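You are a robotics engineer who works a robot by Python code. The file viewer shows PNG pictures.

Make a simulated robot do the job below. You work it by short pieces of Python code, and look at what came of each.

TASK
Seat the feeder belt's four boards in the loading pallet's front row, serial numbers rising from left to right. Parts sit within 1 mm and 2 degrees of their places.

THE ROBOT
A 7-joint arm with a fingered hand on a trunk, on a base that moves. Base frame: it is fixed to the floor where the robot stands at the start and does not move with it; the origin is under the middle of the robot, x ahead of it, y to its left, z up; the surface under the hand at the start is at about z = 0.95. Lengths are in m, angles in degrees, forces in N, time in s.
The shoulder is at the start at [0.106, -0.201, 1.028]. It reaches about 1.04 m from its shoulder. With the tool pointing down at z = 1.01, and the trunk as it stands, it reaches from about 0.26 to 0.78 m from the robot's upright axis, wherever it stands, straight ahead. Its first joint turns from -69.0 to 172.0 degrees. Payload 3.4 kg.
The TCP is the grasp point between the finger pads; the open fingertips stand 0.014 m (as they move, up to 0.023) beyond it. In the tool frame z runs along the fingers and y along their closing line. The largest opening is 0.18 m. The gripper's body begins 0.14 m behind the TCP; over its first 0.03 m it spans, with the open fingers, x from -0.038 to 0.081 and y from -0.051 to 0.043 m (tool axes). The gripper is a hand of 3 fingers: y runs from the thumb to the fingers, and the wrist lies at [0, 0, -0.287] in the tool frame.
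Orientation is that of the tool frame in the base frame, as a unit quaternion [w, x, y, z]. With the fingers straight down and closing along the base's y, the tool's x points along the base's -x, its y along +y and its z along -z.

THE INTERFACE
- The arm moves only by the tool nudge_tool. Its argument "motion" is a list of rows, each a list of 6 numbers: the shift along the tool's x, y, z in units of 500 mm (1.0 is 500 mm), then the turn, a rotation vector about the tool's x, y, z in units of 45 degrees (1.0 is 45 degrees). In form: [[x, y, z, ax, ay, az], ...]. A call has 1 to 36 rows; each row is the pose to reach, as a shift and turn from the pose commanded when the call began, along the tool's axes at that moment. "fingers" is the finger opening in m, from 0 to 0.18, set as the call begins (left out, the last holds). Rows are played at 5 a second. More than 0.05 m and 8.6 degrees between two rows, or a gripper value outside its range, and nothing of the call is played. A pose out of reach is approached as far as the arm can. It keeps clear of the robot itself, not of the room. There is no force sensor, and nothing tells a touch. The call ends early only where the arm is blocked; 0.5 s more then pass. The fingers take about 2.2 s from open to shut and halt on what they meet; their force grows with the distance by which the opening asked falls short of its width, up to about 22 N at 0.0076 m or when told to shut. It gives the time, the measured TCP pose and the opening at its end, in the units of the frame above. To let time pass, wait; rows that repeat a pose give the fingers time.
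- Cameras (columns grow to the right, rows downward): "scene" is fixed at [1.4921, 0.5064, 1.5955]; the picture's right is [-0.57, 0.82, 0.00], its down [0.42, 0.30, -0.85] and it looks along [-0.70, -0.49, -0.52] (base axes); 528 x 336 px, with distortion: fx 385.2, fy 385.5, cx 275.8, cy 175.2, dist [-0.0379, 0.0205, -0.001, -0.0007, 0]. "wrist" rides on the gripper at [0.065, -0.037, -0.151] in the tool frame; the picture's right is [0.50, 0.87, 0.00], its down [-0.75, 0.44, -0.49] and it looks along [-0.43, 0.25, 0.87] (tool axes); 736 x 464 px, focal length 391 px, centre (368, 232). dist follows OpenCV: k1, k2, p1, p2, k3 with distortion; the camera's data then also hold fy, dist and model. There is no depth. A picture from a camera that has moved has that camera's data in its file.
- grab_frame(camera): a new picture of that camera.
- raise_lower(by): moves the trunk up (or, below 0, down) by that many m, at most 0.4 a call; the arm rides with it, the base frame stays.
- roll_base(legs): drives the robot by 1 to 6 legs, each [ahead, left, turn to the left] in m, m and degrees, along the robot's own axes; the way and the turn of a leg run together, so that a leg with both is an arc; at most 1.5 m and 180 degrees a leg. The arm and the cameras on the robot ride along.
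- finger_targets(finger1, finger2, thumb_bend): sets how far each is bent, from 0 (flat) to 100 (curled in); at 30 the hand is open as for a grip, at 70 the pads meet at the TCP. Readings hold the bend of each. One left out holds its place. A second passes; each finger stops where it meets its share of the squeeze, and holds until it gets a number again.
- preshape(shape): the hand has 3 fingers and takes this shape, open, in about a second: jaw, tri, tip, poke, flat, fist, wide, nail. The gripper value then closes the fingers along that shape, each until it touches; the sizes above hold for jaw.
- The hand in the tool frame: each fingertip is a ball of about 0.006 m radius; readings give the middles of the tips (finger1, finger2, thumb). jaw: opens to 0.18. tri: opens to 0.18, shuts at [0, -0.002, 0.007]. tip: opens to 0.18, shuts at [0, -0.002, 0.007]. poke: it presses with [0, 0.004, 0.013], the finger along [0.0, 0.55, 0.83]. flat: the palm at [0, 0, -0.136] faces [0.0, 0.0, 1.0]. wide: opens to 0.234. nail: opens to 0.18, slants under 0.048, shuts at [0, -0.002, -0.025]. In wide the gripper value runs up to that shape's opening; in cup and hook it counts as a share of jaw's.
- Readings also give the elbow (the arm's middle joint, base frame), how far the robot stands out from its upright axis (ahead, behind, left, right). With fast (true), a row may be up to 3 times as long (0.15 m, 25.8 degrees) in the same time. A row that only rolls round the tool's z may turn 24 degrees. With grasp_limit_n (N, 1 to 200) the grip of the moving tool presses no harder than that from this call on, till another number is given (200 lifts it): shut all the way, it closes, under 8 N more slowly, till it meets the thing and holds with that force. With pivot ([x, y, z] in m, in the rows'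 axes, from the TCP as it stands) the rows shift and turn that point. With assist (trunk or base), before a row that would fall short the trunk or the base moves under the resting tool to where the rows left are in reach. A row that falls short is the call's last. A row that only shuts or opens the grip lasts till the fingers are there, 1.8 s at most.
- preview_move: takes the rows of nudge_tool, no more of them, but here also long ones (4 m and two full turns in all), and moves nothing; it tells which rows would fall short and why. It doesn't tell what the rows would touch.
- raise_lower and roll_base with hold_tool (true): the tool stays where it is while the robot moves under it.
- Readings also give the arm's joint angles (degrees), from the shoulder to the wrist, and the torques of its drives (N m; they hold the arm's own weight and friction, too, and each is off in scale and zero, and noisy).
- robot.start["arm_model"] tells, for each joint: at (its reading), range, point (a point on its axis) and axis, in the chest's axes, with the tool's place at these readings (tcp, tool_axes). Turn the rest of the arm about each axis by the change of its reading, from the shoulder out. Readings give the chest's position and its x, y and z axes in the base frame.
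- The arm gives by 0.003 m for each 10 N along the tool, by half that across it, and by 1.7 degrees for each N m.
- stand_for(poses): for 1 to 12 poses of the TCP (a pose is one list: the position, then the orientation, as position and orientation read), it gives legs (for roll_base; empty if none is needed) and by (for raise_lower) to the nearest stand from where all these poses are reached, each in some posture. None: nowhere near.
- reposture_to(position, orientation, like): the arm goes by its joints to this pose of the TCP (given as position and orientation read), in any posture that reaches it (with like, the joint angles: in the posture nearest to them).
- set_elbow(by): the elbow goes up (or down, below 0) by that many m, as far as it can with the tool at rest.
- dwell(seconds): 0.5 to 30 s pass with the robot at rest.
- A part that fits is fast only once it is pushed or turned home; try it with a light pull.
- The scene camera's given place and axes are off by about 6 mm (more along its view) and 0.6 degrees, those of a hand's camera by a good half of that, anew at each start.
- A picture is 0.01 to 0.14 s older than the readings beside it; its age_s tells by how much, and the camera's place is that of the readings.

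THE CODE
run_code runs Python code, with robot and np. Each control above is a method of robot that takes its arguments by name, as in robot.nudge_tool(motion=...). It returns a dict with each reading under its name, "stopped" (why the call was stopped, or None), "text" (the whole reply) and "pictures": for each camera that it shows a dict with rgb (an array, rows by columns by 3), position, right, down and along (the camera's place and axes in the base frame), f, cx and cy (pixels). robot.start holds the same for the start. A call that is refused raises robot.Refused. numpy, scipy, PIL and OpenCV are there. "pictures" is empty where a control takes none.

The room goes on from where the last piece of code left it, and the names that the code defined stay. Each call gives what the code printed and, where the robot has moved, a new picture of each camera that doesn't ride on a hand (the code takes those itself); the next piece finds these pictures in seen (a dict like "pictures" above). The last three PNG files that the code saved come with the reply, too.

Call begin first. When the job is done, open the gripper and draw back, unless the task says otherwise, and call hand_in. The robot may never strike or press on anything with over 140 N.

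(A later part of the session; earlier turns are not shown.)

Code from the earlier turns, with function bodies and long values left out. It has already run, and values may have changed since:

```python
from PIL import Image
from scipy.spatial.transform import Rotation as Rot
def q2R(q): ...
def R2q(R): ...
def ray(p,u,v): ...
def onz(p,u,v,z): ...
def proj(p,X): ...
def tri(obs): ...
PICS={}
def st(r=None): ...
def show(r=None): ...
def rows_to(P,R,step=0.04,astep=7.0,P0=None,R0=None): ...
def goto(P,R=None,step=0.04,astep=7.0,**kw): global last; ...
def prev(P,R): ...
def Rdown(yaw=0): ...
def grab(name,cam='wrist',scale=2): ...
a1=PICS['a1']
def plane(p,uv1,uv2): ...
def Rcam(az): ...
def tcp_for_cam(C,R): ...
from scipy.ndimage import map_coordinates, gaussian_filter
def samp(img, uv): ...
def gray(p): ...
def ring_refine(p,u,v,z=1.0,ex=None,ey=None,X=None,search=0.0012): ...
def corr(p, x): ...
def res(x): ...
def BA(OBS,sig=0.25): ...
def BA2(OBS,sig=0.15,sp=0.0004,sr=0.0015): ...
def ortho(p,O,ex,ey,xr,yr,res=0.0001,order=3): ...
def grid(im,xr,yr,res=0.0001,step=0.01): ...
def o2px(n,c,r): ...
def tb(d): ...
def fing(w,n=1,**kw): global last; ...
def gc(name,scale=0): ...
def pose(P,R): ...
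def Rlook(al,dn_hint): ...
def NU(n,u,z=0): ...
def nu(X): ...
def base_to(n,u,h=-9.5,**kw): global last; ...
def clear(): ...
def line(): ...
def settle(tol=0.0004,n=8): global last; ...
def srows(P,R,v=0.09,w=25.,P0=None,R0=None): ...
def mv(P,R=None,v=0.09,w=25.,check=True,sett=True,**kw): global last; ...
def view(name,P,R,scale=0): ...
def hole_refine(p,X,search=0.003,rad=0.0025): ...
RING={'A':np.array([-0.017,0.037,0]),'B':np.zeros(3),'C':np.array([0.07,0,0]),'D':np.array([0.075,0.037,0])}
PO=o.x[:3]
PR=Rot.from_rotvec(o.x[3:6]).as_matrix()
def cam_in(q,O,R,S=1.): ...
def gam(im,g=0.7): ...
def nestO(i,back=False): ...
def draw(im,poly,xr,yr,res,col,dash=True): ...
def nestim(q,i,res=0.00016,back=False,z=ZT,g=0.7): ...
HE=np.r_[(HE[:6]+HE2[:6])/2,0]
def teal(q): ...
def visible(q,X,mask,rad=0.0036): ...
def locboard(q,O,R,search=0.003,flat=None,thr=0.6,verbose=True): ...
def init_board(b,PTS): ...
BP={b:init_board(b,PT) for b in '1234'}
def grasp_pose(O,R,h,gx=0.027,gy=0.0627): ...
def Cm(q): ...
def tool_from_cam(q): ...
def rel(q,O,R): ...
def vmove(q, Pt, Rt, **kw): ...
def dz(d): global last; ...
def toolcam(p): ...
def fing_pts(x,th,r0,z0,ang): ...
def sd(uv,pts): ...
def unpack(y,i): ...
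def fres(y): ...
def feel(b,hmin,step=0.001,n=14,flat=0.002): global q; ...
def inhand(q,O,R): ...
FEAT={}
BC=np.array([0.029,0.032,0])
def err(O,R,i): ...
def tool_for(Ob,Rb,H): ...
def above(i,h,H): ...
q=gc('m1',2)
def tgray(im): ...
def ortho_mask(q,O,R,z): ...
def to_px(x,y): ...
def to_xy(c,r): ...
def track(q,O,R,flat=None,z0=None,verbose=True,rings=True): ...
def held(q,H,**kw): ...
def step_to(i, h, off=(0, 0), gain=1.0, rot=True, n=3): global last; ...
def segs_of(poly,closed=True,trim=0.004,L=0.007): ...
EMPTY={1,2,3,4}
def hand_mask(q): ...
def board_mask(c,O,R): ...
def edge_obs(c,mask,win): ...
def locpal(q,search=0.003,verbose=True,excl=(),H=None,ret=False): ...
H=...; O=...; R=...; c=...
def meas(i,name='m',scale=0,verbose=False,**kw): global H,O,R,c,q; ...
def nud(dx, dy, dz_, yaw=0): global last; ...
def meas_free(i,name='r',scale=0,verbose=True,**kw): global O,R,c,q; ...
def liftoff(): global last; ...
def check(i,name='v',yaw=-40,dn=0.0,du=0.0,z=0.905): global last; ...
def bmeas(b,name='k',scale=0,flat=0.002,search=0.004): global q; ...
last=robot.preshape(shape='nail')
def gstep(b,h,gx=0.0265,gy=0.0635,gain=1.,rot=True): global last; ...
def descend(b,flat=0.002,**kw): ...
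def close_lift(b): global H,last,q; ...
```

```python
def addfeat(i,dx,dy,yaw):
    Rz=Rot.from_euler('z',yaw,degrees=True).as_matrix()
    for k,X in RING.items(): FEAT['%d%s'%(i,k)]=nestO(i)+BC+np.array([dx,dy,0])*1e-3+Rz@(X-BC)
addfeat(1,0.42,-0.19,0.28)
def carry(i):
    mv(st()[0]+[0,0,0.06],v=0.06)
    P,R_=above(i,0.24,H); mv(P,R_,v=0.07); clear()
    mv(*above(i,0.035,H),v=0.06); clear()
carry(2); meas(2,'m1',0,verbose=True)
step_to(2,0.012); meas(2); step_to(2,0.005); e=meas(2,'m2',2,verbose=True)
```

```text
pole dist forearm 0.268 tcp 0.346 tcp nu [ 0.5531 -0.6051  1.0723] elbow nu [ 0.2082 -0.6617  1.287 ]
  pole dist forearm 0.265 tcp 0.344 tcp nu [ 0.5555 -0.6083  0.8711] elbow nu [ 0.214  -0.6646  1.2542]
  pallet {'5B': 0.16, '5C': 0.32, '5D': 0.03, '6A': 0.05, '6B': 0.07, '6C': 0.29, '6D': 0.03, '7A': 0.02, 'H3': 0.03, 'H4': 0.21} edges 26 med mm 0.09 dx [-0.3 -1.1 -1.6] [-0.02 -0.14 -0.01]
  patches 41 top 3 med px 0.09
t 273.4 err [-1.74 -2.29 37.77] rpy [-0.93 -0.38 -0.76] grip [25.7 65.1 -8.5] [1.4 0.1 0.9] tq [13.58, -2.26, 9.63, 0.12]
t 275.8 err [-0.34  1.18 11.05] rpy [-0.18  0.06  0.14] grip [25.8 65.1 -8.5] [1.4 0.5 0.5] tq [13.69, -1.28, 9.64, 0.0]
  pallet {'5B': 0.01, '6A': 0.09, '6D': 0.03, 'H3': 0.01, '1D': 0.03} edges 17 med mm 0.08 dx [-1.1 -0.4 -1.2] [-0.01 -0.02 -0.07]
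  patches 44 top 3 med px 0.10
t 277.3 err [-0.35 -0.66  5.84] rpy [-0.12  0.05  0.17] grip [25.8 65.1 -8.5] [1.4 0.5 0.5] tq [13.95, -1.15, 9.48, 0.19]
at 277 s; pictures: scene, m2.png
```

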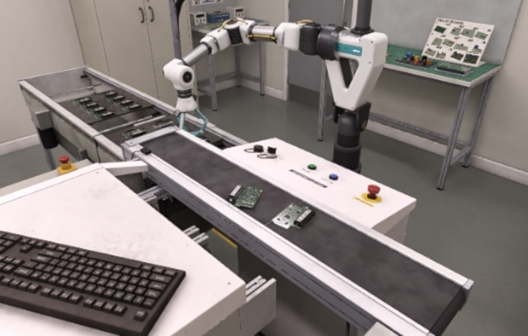

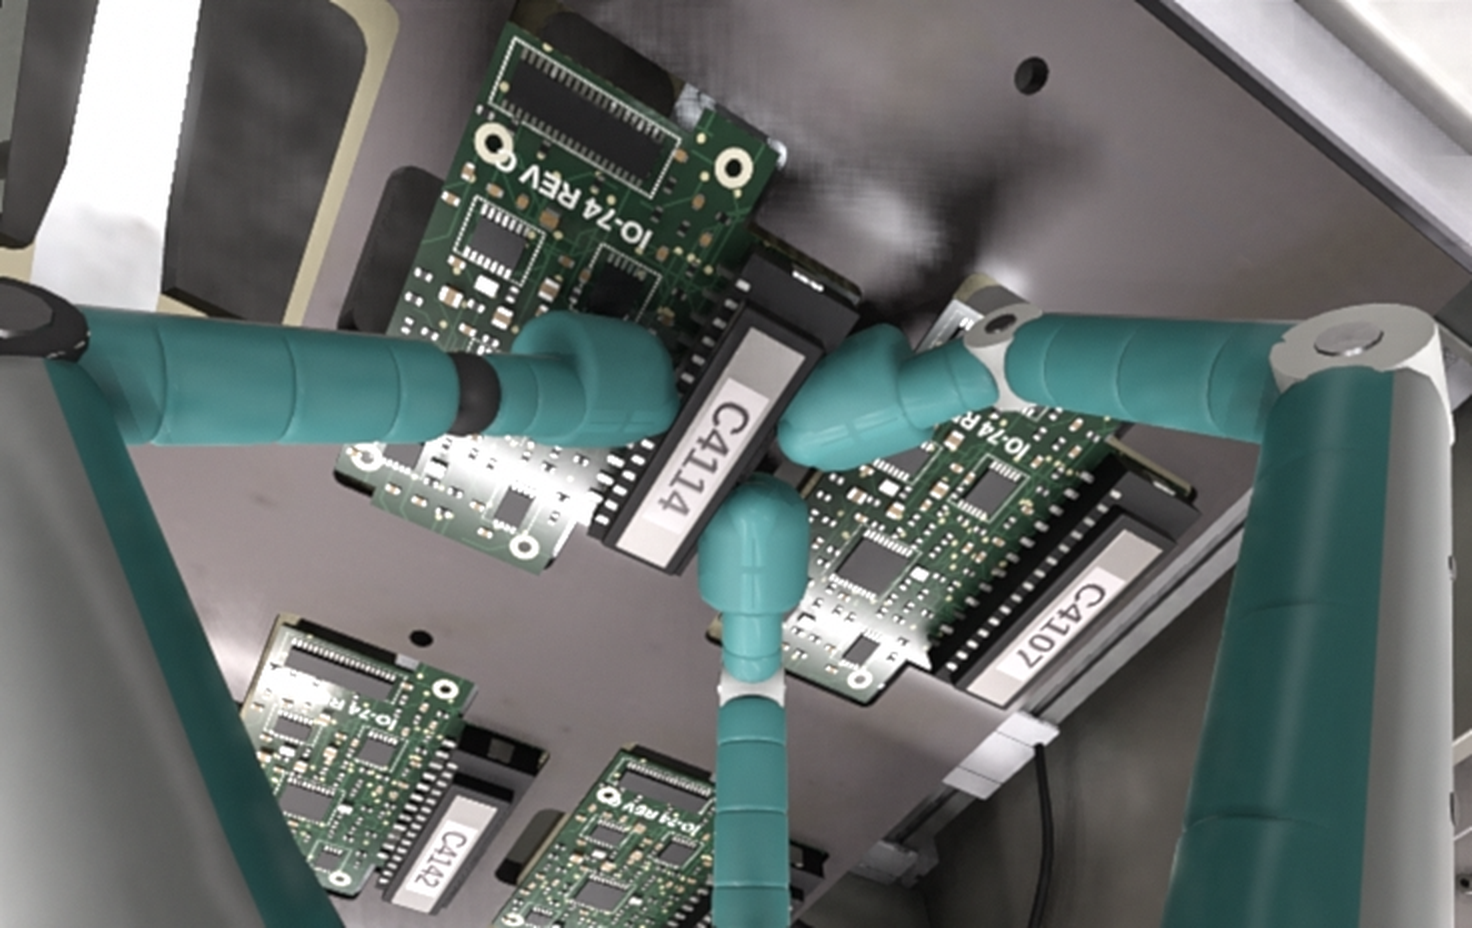

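```python
def insert(i,e,tol=0.35,n=16):
    for k in range(n):
        x,y,z=e[0]; r=np.hypot(x,y)
        if z<0.45 and r<tol: print('seated'); return e
        if z>3.2: d=-min(1.3,z-2.4) if (r<0.8 or z>4.5) else 0
        else: d=-min(0.8,z-0.25) if z>0.45 else 0
        nud(-0.5*x,-0.5*y,d,-0.5*e[1][2] if abs(e[1][2])>0.35 else 0); e=meas(i)
    return e
e=insert(2,e,n=9)
Image.fromarray(nestim(c,2,res=0.0001,g=0.55)).save('c.png')
```

```text
t 278.4 err [0.12 0.42 4.06] rpy [-0.11  0.07  0.19] grip [25.8 65.1 -8.5] [1.4 0.5 0.5] tq [13.57, -0.76, 9.7, -0.32]
t 279.6 err [0.49 0.   2.11] rpy [-0.11  0.02  0.2 ] grip [25.8 65.1 -8.5] [1.4 0.5 0.5] tq [14.34, -0.79, 9.73, 0.11]
t 280.6 err [ 0.52 -0.25  1.46] rpy [-0.15 -0.05  0.2 ] grip [25.7 65.1 -8.5] [1.4 0.5 0.5] tq [13.4, -1.26, 9.59, -0.2]
t 281.9 err [-0.48 -0.81  0.85] rpy [-0.01  0.17  0.26] grip [25.8 65.1 -8.5] [1.4 0.4 0.5] tq [13.73, -1.23, 9.6, -0.2]
t 283.0 err [ 0.13 -0.24  0.41] rpy [-0.15  0.3   0.27] grip [25.8 65.2 -8.5] [1.4 0.2 0.4] tq [13.57, -0.62, 9.44, -0.28]
seated
at 283 s; pictures: scene, c.png
```

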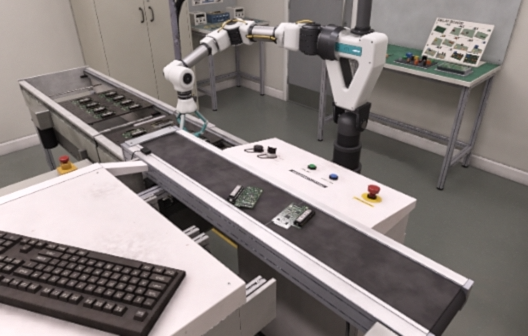

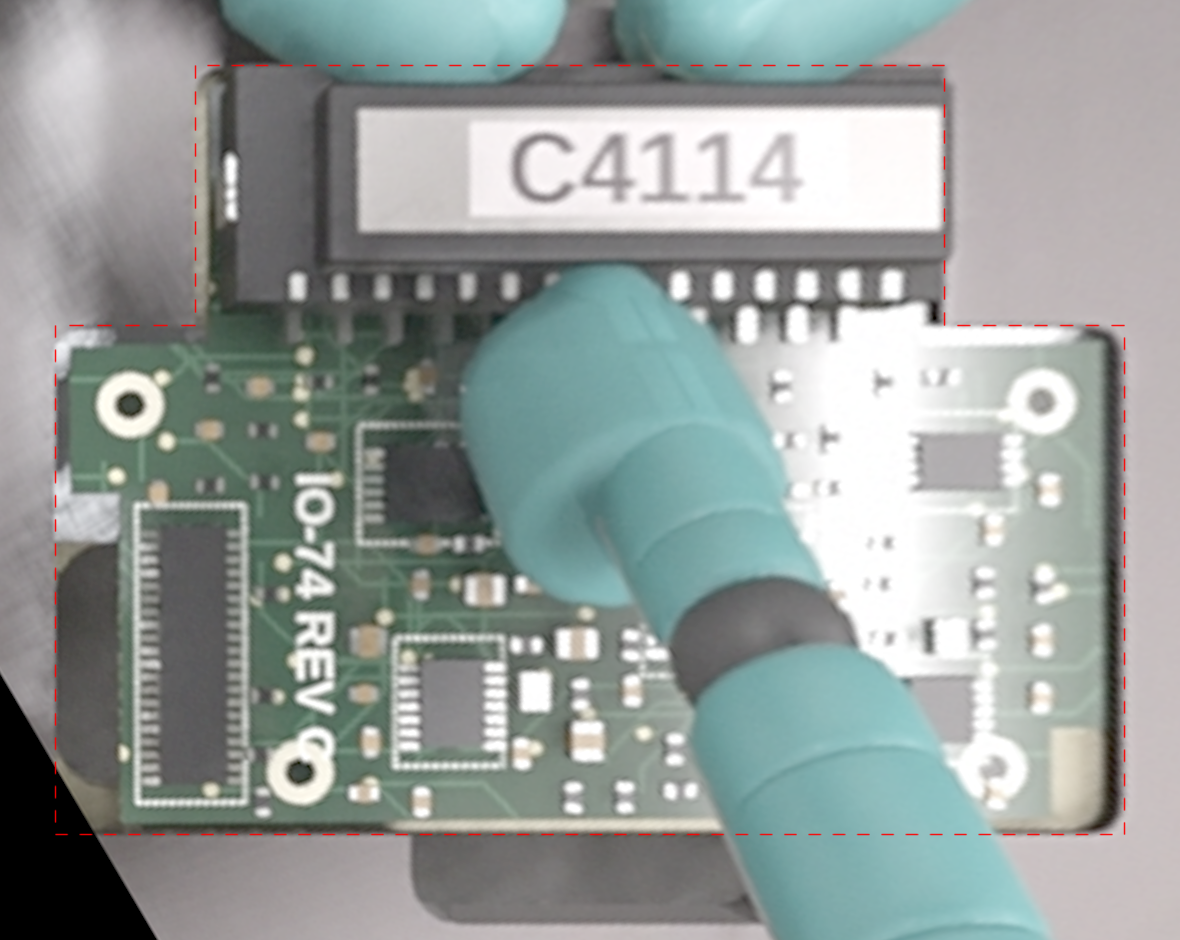

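```python
fing(0.037,1); last=robot.dwell(seconds=1); print(last['opening'],last['fingertips'])
meas_free(2)
liftoff(); EMPTY.discard(2); last=robot.preshape(shape='jaw')
check(2,'v2',du=0.02)
def others(ids):
    for j in ids:
        try:
            O_,R_=locboard(c,nestO(j),np.eye(3),flat=0.002,verbose=False,search=0.002); O2,R2=track(c,O_,R_,rings=False,verbose=False); print(' nest',j,'rings',err(O_,R_,j),'patches',err(O2,R2,j))
        except Exception as ex_: print(j,ex_)
others([1])
```

```text
0.0411 [[0.0212, 0.0123, -0.026], [-0.0223, 0.0119, -0.0251], [-0.0002, -0.0288, -0.0249]]
  pallet {'5B': 0.1, '6A': 0.12, '6D': 0.03, 'H3': 0.03, '1A': 0.07, '1D': 0.12} edges 16 med mm 0.14 dx [-0.5  0.6 -1.2] [-0.03 -0.05 -0.03]
  patches 46 top 4 med px 0.07
t 285.4 err [ 0.17 -0.4  -0.01] rpy [-0.21 -0.1   0.27] hand [25.8 65.4 -7.9] [1.5 0.6 0.4] tq [13.27, -0.95, 9.32, -0.01]
  pole dist forearm 0.263 tcp 0.338 tcp nu [ 0.5596 -0.6177  0.9063] elbow nu [ 0.2099 -0.6619  1.255 ]
  pallet {'5A': 0.06, '5B': 0.09, '5C': 0.21, '5D': 0.07, '6A': 0.0, '6B': 0.05, '7A': 0.05, '7B': 0.02, '7D': 0.11, 'H3': 0.06, '1A': 0.16, '1B': 0.08, '1C': 0.22, '1D': 0.08} edges 47 med mm 0.14 dx [ 0.1  0.2 -0.9] [-0.03 -0.09 -0.03]
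  patches 54 top 4 med px 0.08
t 291.8 err [ 0.08 -0.42  0.26] rpy [-0.02  0.29  0.21] hand [29.  53.2 64.5] [  0.5   0.  -30.6] tq [12.76, -3.07, 9.87, 0.02]
  by rings (array([ 0.12, -0.37,  0.19]), array([0.03, 0.05, 0.24]))
 nest 1 rings (array([ 0.37, -0.21,  0.15]), array([0.05, 0.07, 0.3 ])) patches (array([ 0.47,  0.1 , -0.24]), array([0.21, 0.02, 0.29]))
at 292 s; pictures: scene, c.png
```

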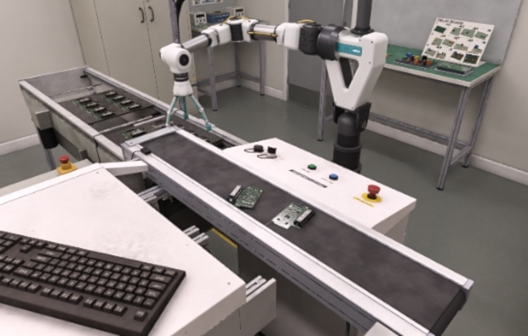

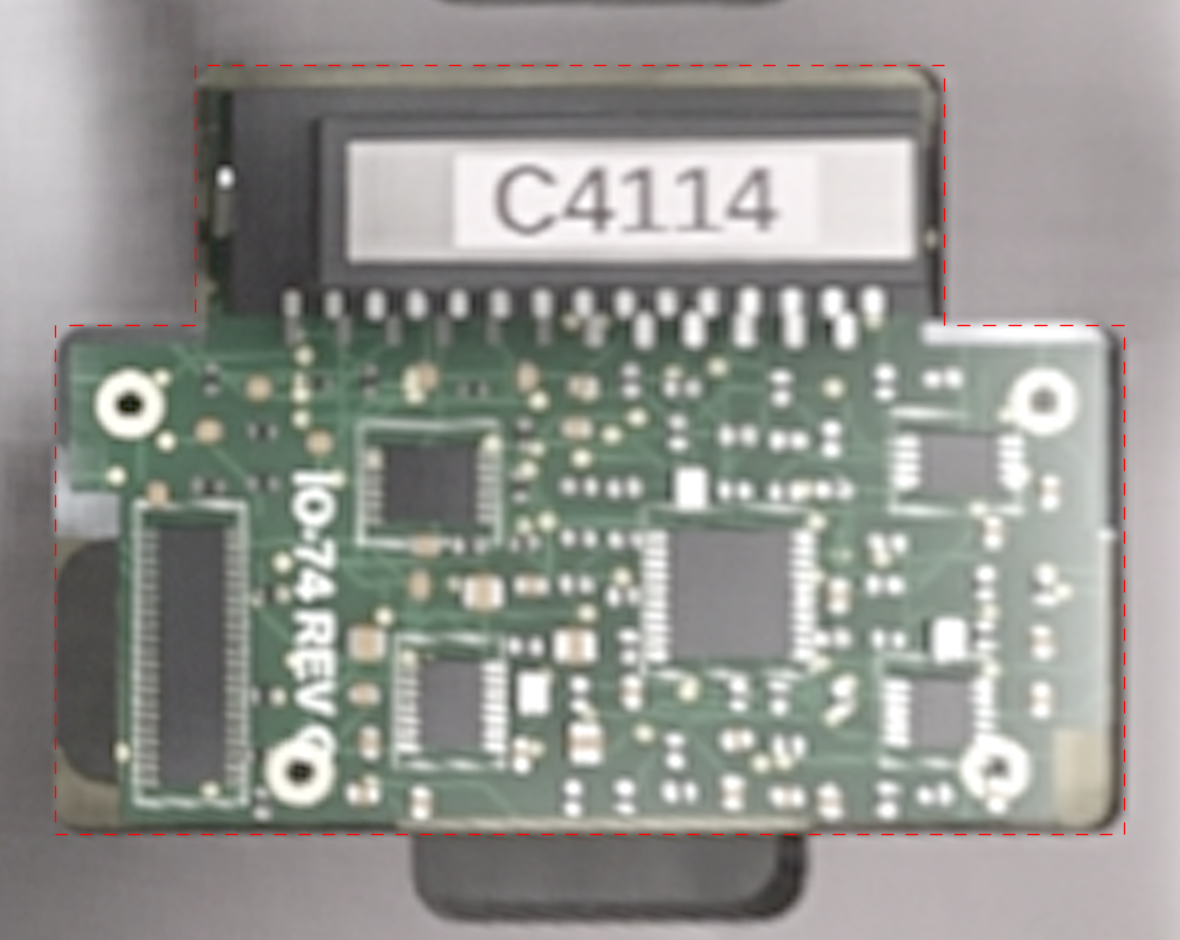

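```python
addfeat(2,0.12,-0.38,0.25)
for n_,(u,v,z) in dict(bin=(1075,440,0),bin2=(1130,420,0),tableleg=(1260,410,0),woodcorner=(1170,270,0.75),woodcorner0=(1170,270,0.15),green=(1120,258,0.75),beltleg=(985,610,0)).items(): print(n_,nu(onz(a1,u/2,v/2,z)))
mv(NU(0.58,-0.53,1.12),Rdown(0)); mv(NU(0.62,-0.28,1.13),Rdown(90),w=30); show()
grab('f2',scale=2);
```

```text
bin [0.6129 1.1304 0.    ]
bin2 [0.5019 1.185  0.    ]
tableleg [0.3018 1.3882 0.    ]
woodcorner [0.3475 0.5086 0.75  ]
woodcorner0 [0.263  0.8746 0.15  ]
green [0.3736 0.457  0.75  ]
beltleg [ 1.0781  1.3501 -0.    ]
Traceback (most recent call last):
  File "code59", line 4, in <module>
    mv(NU(0.58,-0.53,1.12),Rdown(0)); mv(NU(0.62,-0.28,1.13),Rdown(90),w=30); show()
                                      ~~^^^^^^^^^^^^^^^^^^^^^^^^^^^^^^^^^^^^
  File "code29", line 21, in mv
    last=robot.nudge_tool(motion=rows,**kw)
Refused: row 7 steps farther than a row can; nothing moved
at 296 s; pictures: scene
```

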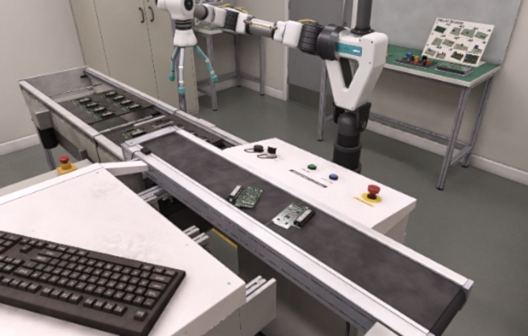

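```python
mv(NU(0.62,-0.28,1.13),Rdown(90),w=24); mv(NU(0.52,0.05,1.18),Rdown(80),w=24); show()
f2=gc('f2',2)
```

```text
t 305.7 pos [0.5204, -0.0359, 1.176] q [-0.003, -0.642, 0.766, -0.004] open 0.1801 stop None 
  J [114.0, 6.3, -85.3, 84.1, -69.0, 99.5, 80.7] elbow [0.4376, -0.3711, 1.3975] base [0.0889, -0.0963, -9.6] trunk [-0.359, 0.184]
at 306 s; pictures: scene, f2.png
```

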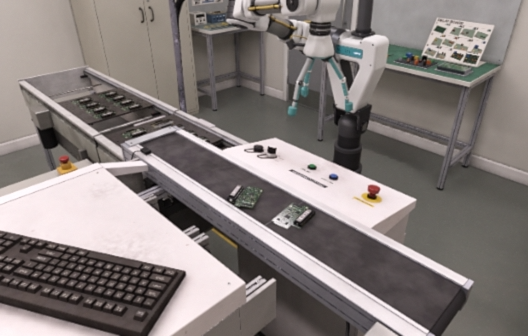

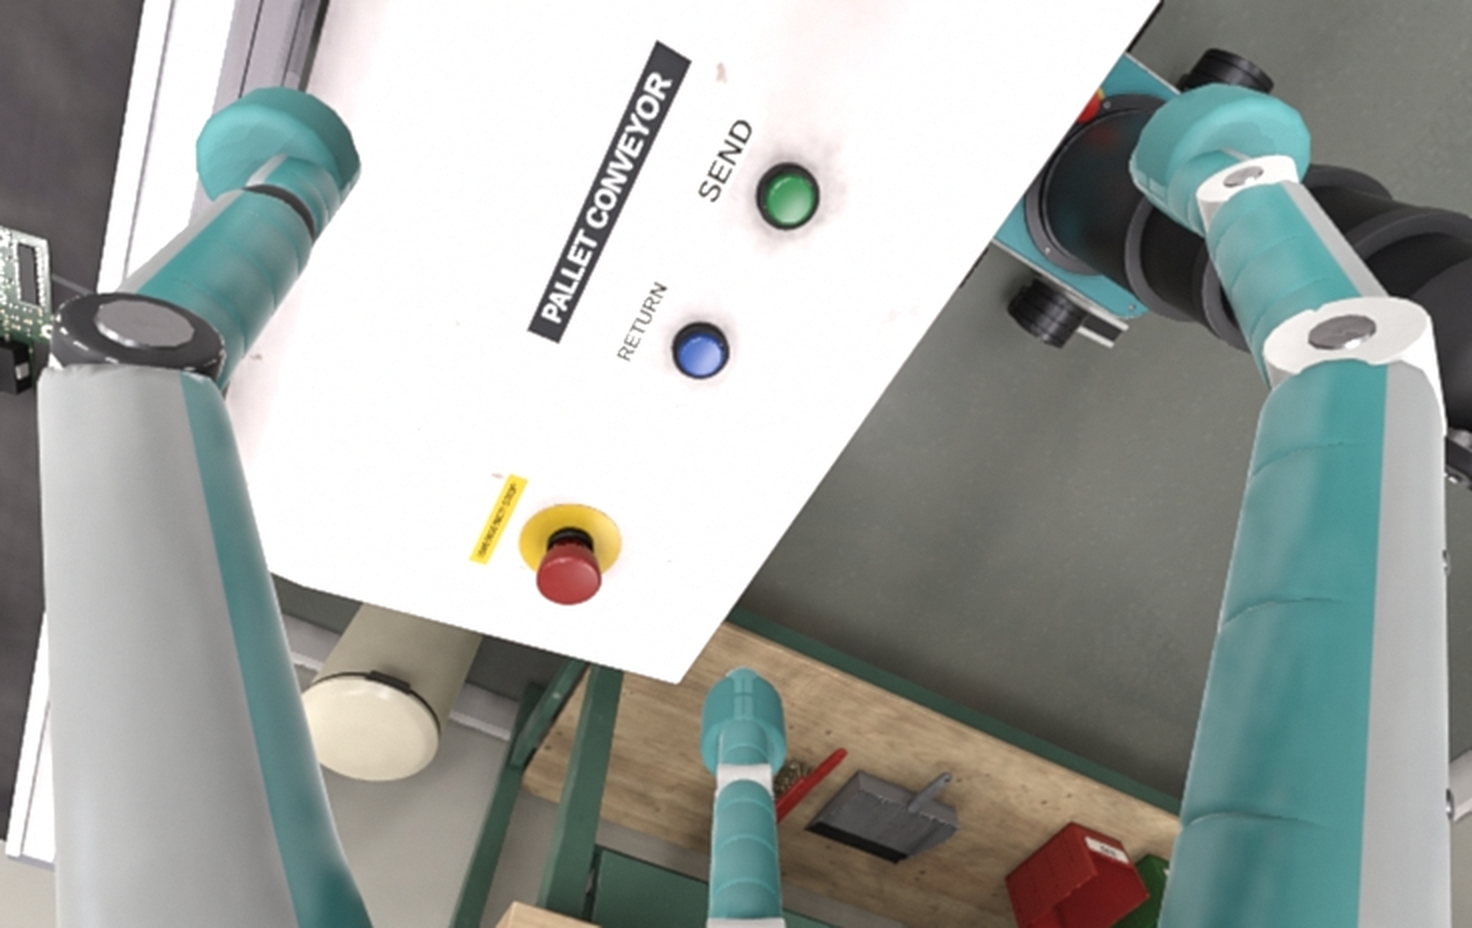

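```python
for n_,(u,v,z) in dict(shelf=(950,695,0.15),shelf2=(950,695,0.3),top=(512,903,0.85),top2=(512,903,0.95)).items(): print(n_,nu(onz(f2,u/2,v/2,z)))
print(tri([(f2,374/2,676/2),(corr(a1,HE),1150/2,510/2)]))
mv(NU(0.62,-0.22,1.13),Rdown(110),w=24)
print(nu(grasp_pose(*BP['3'],0)[0]),nu(grasp_pose(*BP['4'],0)[0]))
```

```text
shelf [-0.4103  0.8189  0.15  ]
shelf2 [-0.2875  0.7132  0.3   ]
top [0.3765 0.7766 0.85  ]
top2 [0.4137 0.612  0.95  ]
(array([0.779 , 0.9738, 0.3693]), [array([5.5, 0.7]), array([-3. ,  3.7])])
[0.8562 0.062  1.0065] [0.7999 0.268  1.0029]
at 310 s; pictures: scene
```

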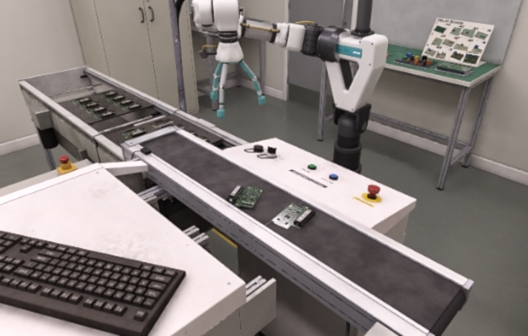

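```python
base_to(0.11,0.24,h=last['robot x, y, heading'][2]); last=robot.dwell(seconds=2); settle(); show()
last=robot.preshape(shape='nail'); fing(0.047,3)
for h in (0.06,0.025,-0.009):
    P,R_=grasp_pose(*BP['3'],h); print(robot.preview_move(motion=srows(P,R_))['text'][:260])
```

```text
t 312.8 pos [0.6348, -0.0041, 1.1307] q [-0.003, 0.82, -0.573, -0.002] open 0.1801 stop None 
  J [105.4, 41.4, -84.6, 92.0, -78.9, 103.4, 22.7] elbow [0.401, -0.2639, 1.3275] base [0.15, 0.2159, -9.8] trunk [-0.358, 0.184]
base n,u [0.1123 0.2377 0.    ] [0.621, 0.281, 0.246, 0.506]
t 318.4 pos [0.6352, -0.0045, 1.1304] q [-0.005, 0.82, -0.573, -0.001] open 0.1801 stop None 
  J [105.5, 40.5, -84.6, 91.8, -78.8, 103.5, 23.3] elbow [0.4046, -0.2611, 1.3287] base [0.1474, 0.2161, -9.7] trunk [-0.358, 0.184]
every row is in reach
fingertips at the last pose, as now bent (base frame): [[0.878, -0.089, 1.092], [0.83, -0.105, 1.089], [0.84, -0.054, 1.091]]
every row is in reach
fingertips at the last pose, as now bent (base frame): [[0.88, -0.088, 1.057], [0.832, -0.105, 1.054], [0.842, -0.054, 1.056]]
every row is in reach
fingertips at the last pose, as now bent (base frame): [[0.882, -0.087, 1.023], [0.834, -0.104, 1.02], [0.844, -0.053, 1.022]]
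at 323 s; pictures: scene
```

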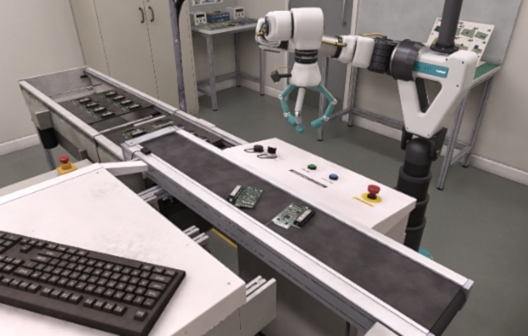

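```python
mv(*grasp_pose(*BP['3'],0.07),w=22); show()
bmeas('3','k3a',2,flat=None)
vmove(q,*grasp_pose(*BP['3'],0.025,gx=0.029)); show()
bmeas('3','k3b',2,flat=None)
```

```text
t 328.0 pos [0.8507, -0.0815, 1.0747] q [-0.006, 0.986, 0.165, 0.028] open 0.0469 stop None 
  J [99.7, 21.2, -86.1, 37.6, -90.2, 96.6, -102.1] elbow [0.4865, -0.1576, 1.3021] base [0.1474, 0.2161, -9.7] trunk [-0.358, 0.184]
t 328.0 board 3 [ 0.8583 -0.0128  1.0087] [  -0.14    3.67 -160.86] hand [28.17 62.06 69.02] [ 0.01 -0.43 -0.17] tq [28.9, -0.08, 6.51, 0.66]
t 330.1 pos [0.8507, -0.0815, 1.0303] q [-0.005, 0.985, 0.169, 0.033] open 0.0469 stop None 
  J [96.1, 22.8, -86.4, 40.8, -90.9, 92.5, -101.1] elbow [0.4847, -0.1669, 1.2794] base [0.1474, 0.2161, -9.7] trunk [-0.358, 0.184]
t 330.1 board 3 [ 0.8589 -0.0112  1.0092] [  -0.19    3.72 -160.9 ] hand [29.91 63.09 24.33] [0.36 0.18 0.36] tq [29.24, -0.7, 6.81, 0.31]
at 330 s; pictures: scene, k3a.png, k3b.png
```

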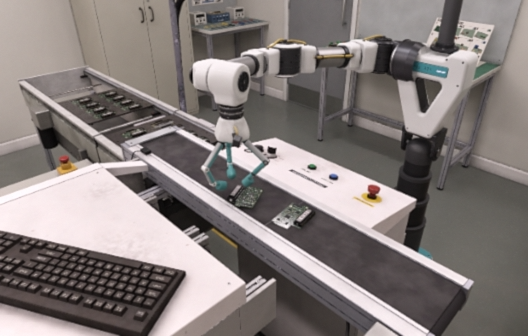

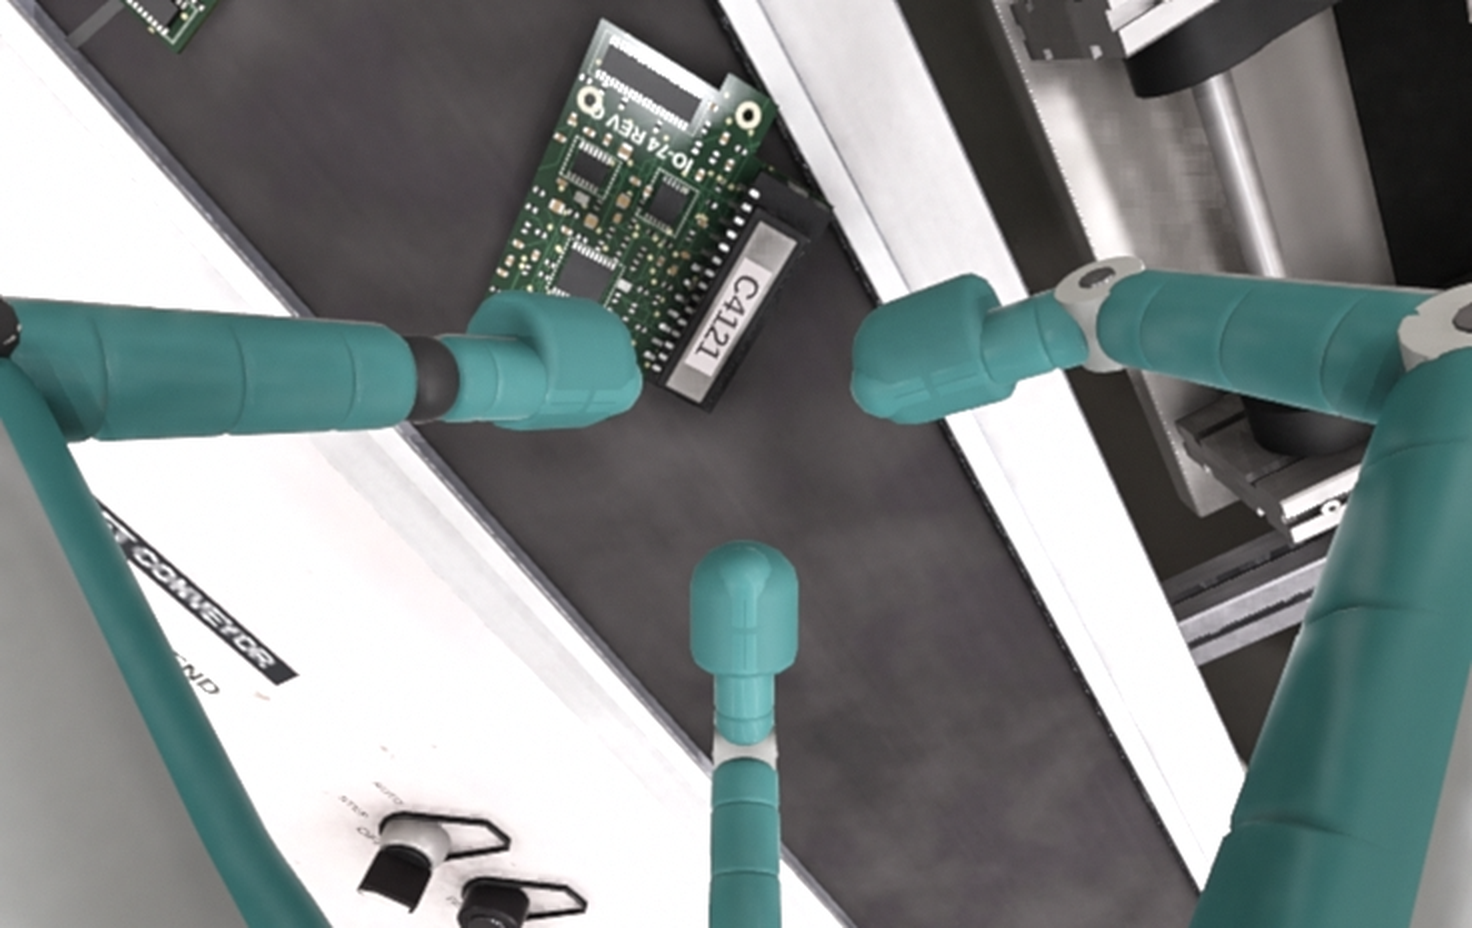

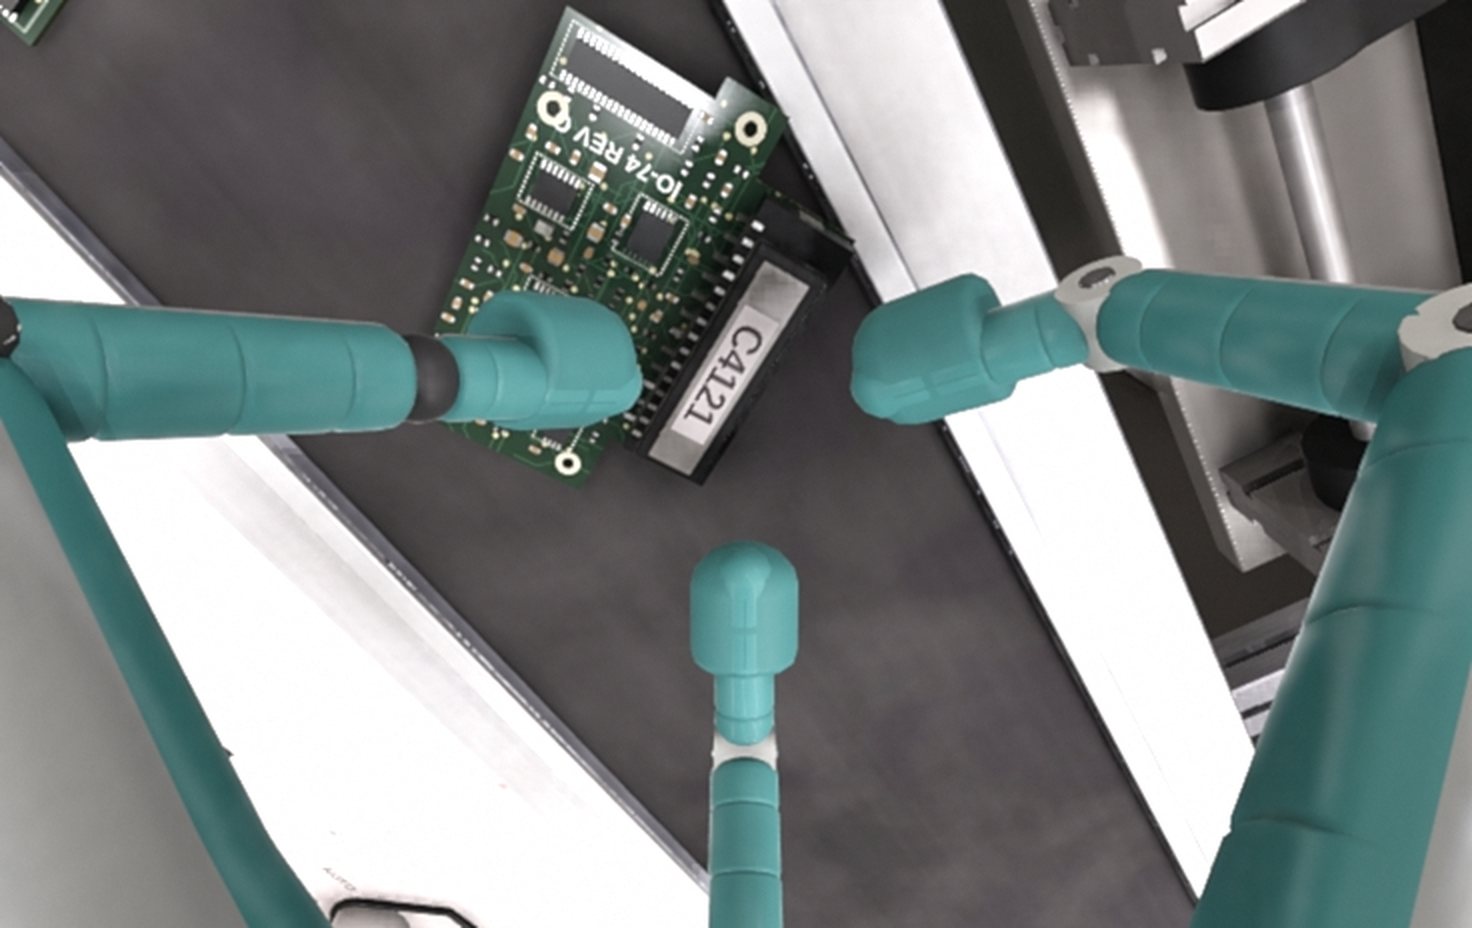

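```python
def edge_line(p,pts,dirn):
    out=[]; g=gray(p)
    for u,v in pts:
        ts=np.arange(-6,6.01,0.1); uv=np.array([u/2,v/2])+np.outer(ts,dirn); pr=samp(g,uv); j=np.argmax(pr>0.5*(pr[:25].min()+pr[-20:].mean())) if pr[0]<150 else 0
        gr=np.gradient(gaussian_filter(pr,4)); out.append(uv[gr.argmax()])
    return out
k3b=PICS['k3b_c']; b3a=corr(PICS['b3a'],HE)
l1=edge_line(k3b,[(765,62),(1110,715)],np.array([1.,0])); l2=edge_line(b3a,[(400,658),(1150,752)],np.array([0,1.]))
for z in (1.004,1.008,1.012,1.016): print(z,[nu(onz(k3b,*uv,z))[:2] for uv in l1],[nu(onz(b3a,*uv,z))[:2] for uv in l2])
O_,R_=BP['3']
for xy in ((-0.023,0.043),(-0.009,0.069),(0.081,0.004),(0.081,0.043),(0.063,0.069)): print(xy,nu(O_+R_@np.r_[xy,-0.0016]))
for gx in (0.0265,0.031):
    P,Rt=grasp_pose(O_,R_,-0.0083,gx,0.0635)
    for r_ in (0.03,0.04,0.05): print(gx,r_,nu(P+Rt@np.array([r_*0.866,r_*0.5,-0.0087])))
```

```text
1.004 [array([0.8891, 0.1164]), array([ 0.8891, -0.0976])] [array([ 0.893, -0.032]), array([0.8931, 0.2798])]
1.008 [array([0.8889, 0.1164]), array([ 0.8888, -0.0929])] [array([ 0.8889, -0.0303]), array([0.889, 0.276])]
1.012 [array([0.8887, 0.1165]), array([ 0.8886, -0.0881])] [array([ 0.8847, -0.0287]), array([0.8848, 0.2722])]
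1.016 [array([0.8884, 0.1165]), array([ 0.8884, -0.0834])] [array([ 0.8806, -0.027 ]), array([0.8807, 0.2685])]
(-0.023, 0.043) [0.8898 0.104  1.009 ]
(-0.009, 0.069) [0.89   0.0745 1.008 ]
(0.081, 0.004) [0.78   0.0885 1.0023]
(0.081, 0.043) [0.7987 0.0543 1.0022]
(0.063, 0.069) [0.8269 0.0401 1.0033]
0.0265 0.03 [0.8861 0.0615 1.0093]
0.0265 0.04 [0.8961 0.0613 1.0099]
0.0265 0.05 [0.906  0.061  1.0104]
0.031 0.03 [0.8821 0.0594 1.009 ]
0.031 0.04 [0.8921 0.0591 1.0096]
0.031 0.05 [0.9021 0.0589 1.0101]
at 330 s; pictures: none, as the robot has not moved
```

```python
descend('3',flat=None,gx=0.028)
```

```text
t 332.2 board 3 [ 0.8586 -0.0127  1.0088] [   0.06    3.62 -160.76] hand [26.74 64.44  4.99] [ 0.02  0.17 -0.18] tq [29.41, -0.27, 7.0, 0.53]
t 333.8 board 3 [ 0.8599 -0.0122  1.0093] [  -0.07    3.61 -160.77] hand [27.94 63.05 -3.92] [-0.55  0.04 -0.21] tq [29.4, 0.08, 6.82, 0.43]
t 335.2 board 3 [ 0.8586 -0.0119  1.0084] [   0.01    3.63 -160.82] hand [28.27 63.7  -8.89] [-0.53  0.05 -0.21] tq [29.2, 0.19, 6.72, 0.51]
at 335 s; pictures: scene
```

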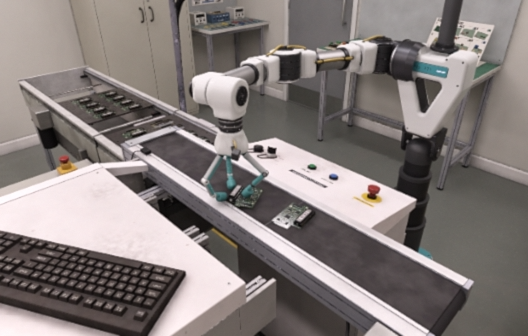

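```python
close_lift('3')
```

```text
0.0254 [[0.0131, 0.0091, -0.026], [-0.0136, 0.0088, -0.0259], [-0.0006, -0.0217, -0.0249]]
t 338.1 board 3 [ 0.8588 -0.0125  1.0089] [   0.08    3.85 -161.  ] hand [27.98 63.18 -9.35] [-0.61 -0.17 -0.03] tq [29.44, 0.05, 6.73, 0.55]
  patches 52 top 3 med px 0.06
0.0255 [ 0.8598 -0.0115  1.0235] (array([27.8679, 63.7905, -8.8011]), array([0.4581, 0.019 , 0.0931]))
at 341 s; pictures: scene, k.png
```

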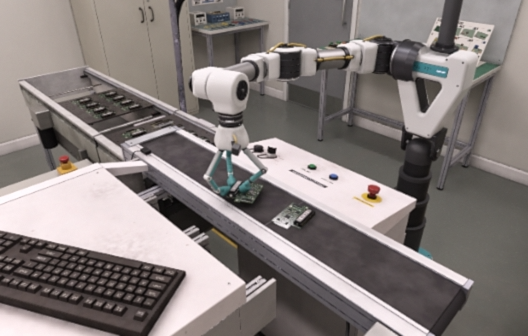

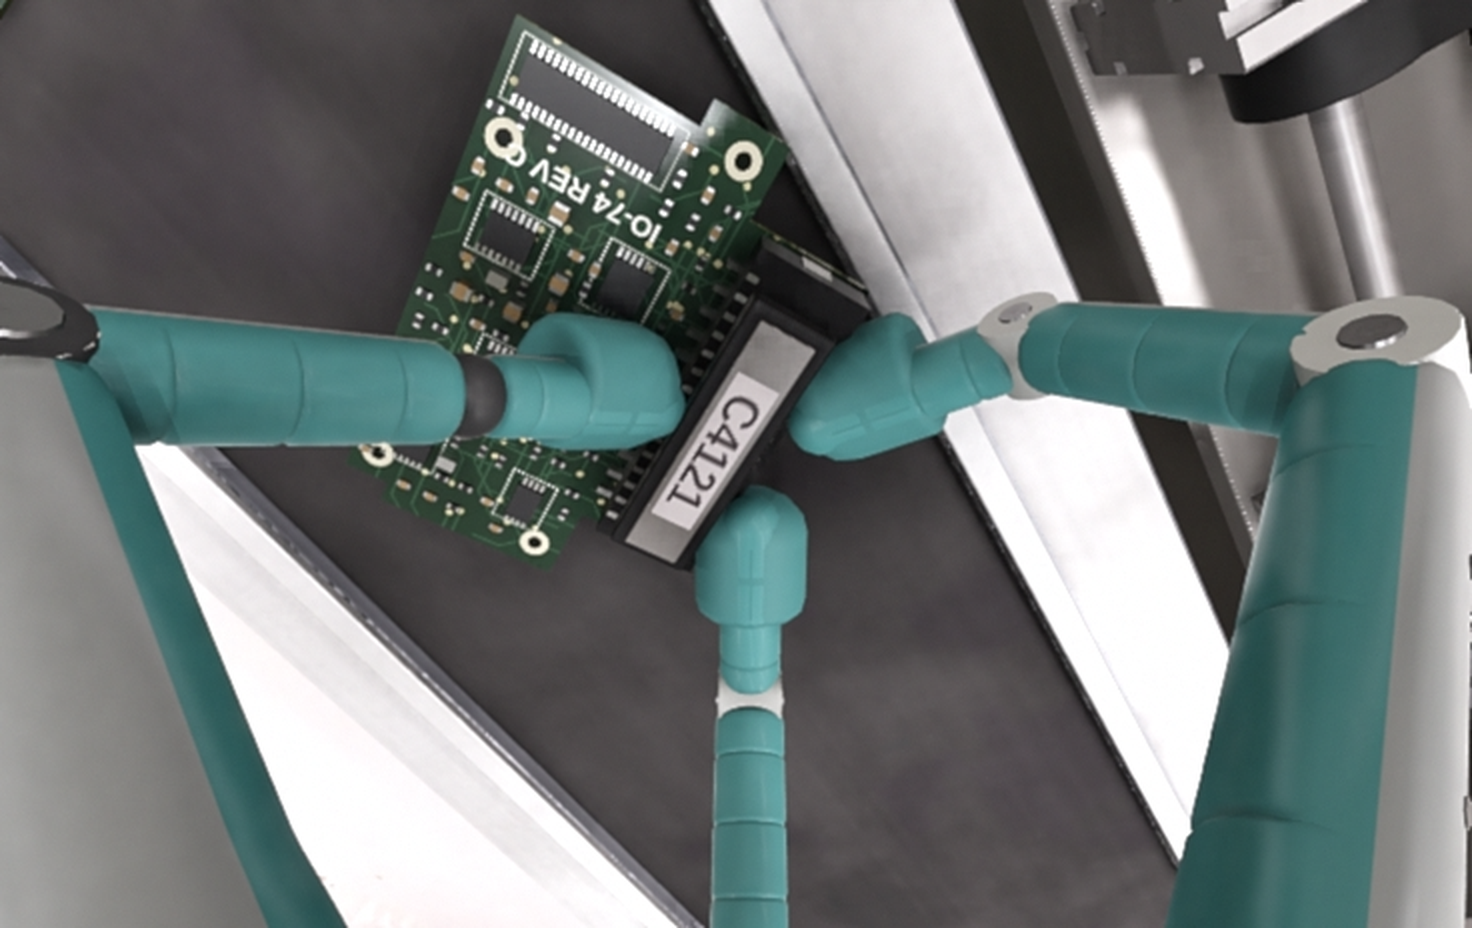

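```python
def gripchk():
    global q,H
    q=gc('g'); O_,R_,H=held(q,H,verbose=False); t,a=rel(q,O_,R_); print('t',last['t'],'grip',np.round(t,2),np.round(a,2),last['opening'])
mv(st()[0]+[0,0,0.035],v=0.04); gripchk()
mv(NU(0.79,-0.03,1.05),Rdown(95),w=18); gripchk()
mv(NU(0.77,-0.12,1.05),Rdown(-9.5),w=18); gripchk(); show()
```

```text
t 343.5 grip [27.9  63.81 -8.68] [ 1.02 -0.12  0.02] 0.0255
t 350.0 grip [27.88 63.88 -8.57] [ 1.29 -0.11 -0.01] 0.0255
t 357.2 grip [27.89 63.9  -8.69] [ 1.26 -0.13 -0.04] 0.0255
t 357.2 pos [0.7381, -0.2453, 1.0488] q [0.0, 0.084, 0.996, 0.0] open 0.0255 stop None 
  J [96.9, 46.0, -85.3, 58.2, -91.7, 98.8, 102.3] elbow [0.3827, -0.2886, 1.2834] base [0.1474, 0.2161, -9.7] trunk [-0.363, 0.179]
at 357 s; pictures: scene
```

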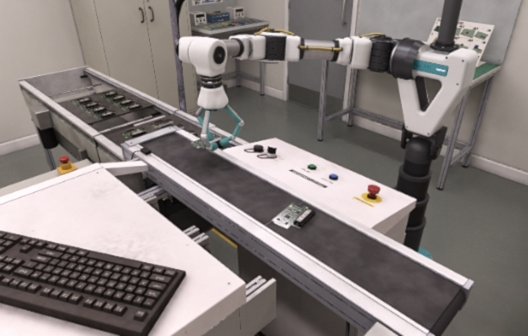

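```python
base_to(0.11,-0.06,h=last['robot x, y, heading'][2],hold_tool=True); last=robot.dwell(seconds=1); settle(); gripchk(); show()
mv(st()[0]+[0,0,0.025],v=0.04)
mv(NU(0.57,-0.5,1.075),v=0.07); gripchk(); clear()
mv(*above(3,0.12,H),v=0.06); clear(); gripchk(); show()
```

```text
t 363.9 pos [0.7385, -0.2446, 1.0484] q [0.001, 0.086, 0.996, -0.001] open 0.0255 stop None 
  J [95.9, 19.6, -84.0, 58.6, -90.8, 98.3, 129.1] elbow [0.4408, -0.4394, 1.2875] base [0.0967, -0.0792, -9.7] trunk [-0.363, 0.179]
base n,u [ 0.1084 -0.0622  0.    ] [0.75, 0.28, 0.249, 0.38]
t 365.4 grip [27.85 63.92 -8.7 ] [ 1.31 -0.12 -0.04] 0.0255
t 365.4 pos [0.7389, -0.2463, 1.0484] q [0.001, 0.086, 0.996, -0.001] open 0.0255 stop None 
  J [95.9, 19.8, -84.0, 58.6, -90.8, 98.2, 129.0] elbow [0.4434, -0.4429, 1.2863] base [0.0967, -0.0794, -9.7] trunk [-0.363, 0.179]
t 374.0 grip [27.85 63.99 -8.63] [ 1.56 -0.38 -0.04] 0.0255
  pole dist forearm 0.304 tcp 0.449 tcp nu [ 0.5724 -0.4996  1.0743] elbow nu [ 0.255  -0.6303  1.2671]
  pole dist forearm 0.228 tcp 0.271 tcp nu [ 0.556  -0.6978  0.9544] elbow nu [ 0.2017 -0.6435  1.2484]
t 380.7 grip [27.73 64.04 -8.42] [ 1.91 -0.23 -0.01] 0.0255
t 380.7 pos [0.4332, -0.78, 0.9544] q [0.005, 0.086, 0.996, 0.011] open 0.0255 stop None 
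  J [81.5, 85.3, -80.3, 71.5, -89.6, 89.0, 76.1] elbow [0.0927, -0.668, 1.2484] base [0.0967, -0.0794, -9.7] trunk [-0.363, 0.179]
at 381 s; pictures: scene
```

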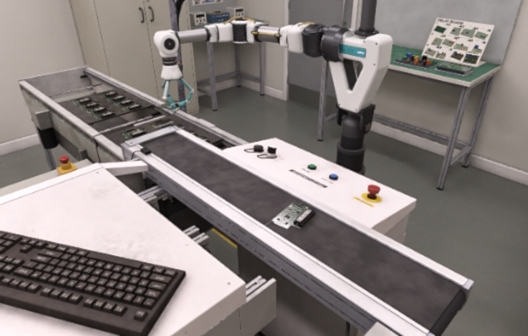

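```python
def insert(i,e,tol=0.3,n=16,aim=(0,0.15)):
    for k in range(n):
        x,y,z=e[0]; x-=aim[0]; y-=aim[1]; r=np.hypot(x,y)
        if z<0.45 and r<tol: print('seated'); return e
        if z>3.2: d=-min(1.3,z-2.4) if (r<0.8 or z>4.5) else 0
        else: d=-min(0.8,z-0.25) if z>0.45 else 0
        nud(-0.5*x,-0.5*y,d,-0.5*e[1][2] if abs(e[1][2])>0.35 else 0); e=meas(i)
    return e
mv(*above(3,0.035,H),v=0.05); clear(); meas(3,'m1',0,verbose=True)
step_to(3,0.012); meas(3); step_to(3,0.005); e=meas(3,'m2',2,verbose=True)
```

```text
pole dist forearm 0.228 tcp 0.271 tcp nu [ 0.5585 -0.6992  0.8706] elbow nu [ 0.2115 -0.6395  1.2344]
  pallet {'5A': 0.03, '5B': 0.06, '6B': 0.1, '6C': 0.21, '6D': 0.12, '7A': 0.12, '7B': 0.09, '7C': 0.31, '7D': 0.06, '1B': 0.08, '1D': 0.14, '2D': 0.27} edges 34 med mm 0.16 dx [-0.9  1.   0.2] [ 0.03 -0.03 -0.02]
  patches 43 top 3 med px 0.07
t 383.4 err [ 0.59 -0.92 36.12] rpy [-0.22 -0.38  0.09] grip [27.7 64.1 -8.4] [ 2.1  0.1 -0. ] tq [12.85, 8.54, 9.35, -0.18]
t 385.7 err [-0.44  0.65 12.17] rpy [0.29 0.04 0.08] grip [27.7 64.1 -8.4] [ 2.1 -0.  -0. ] tq [12.86, 9.54, 9.34, -0.13]
  pallet {'5A': 0.05, '5B': 0.06, '6B': 0.07, '6C': 0.41, '7A': 0.12, '7D': 0.06, '1C': 0.08, '1D': 0.08, '2D': 0.11} edges 24 med mm 0.21 dx [-0.8 -2.2 -0.7] [-0.05 -0.04 -0.05]
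  patches 45 top 3 med px 0.07
t 387.3 err [0.47 0.46 4.3 ] rpy [0.26 0.04 0.09] grip [27.7 64.1 -8.4] [ 2.1 -0.  -0. ] tq [13.1, 9.4, 8.88, -0.26]
at 387 s; pictures: scene, m2.png
```

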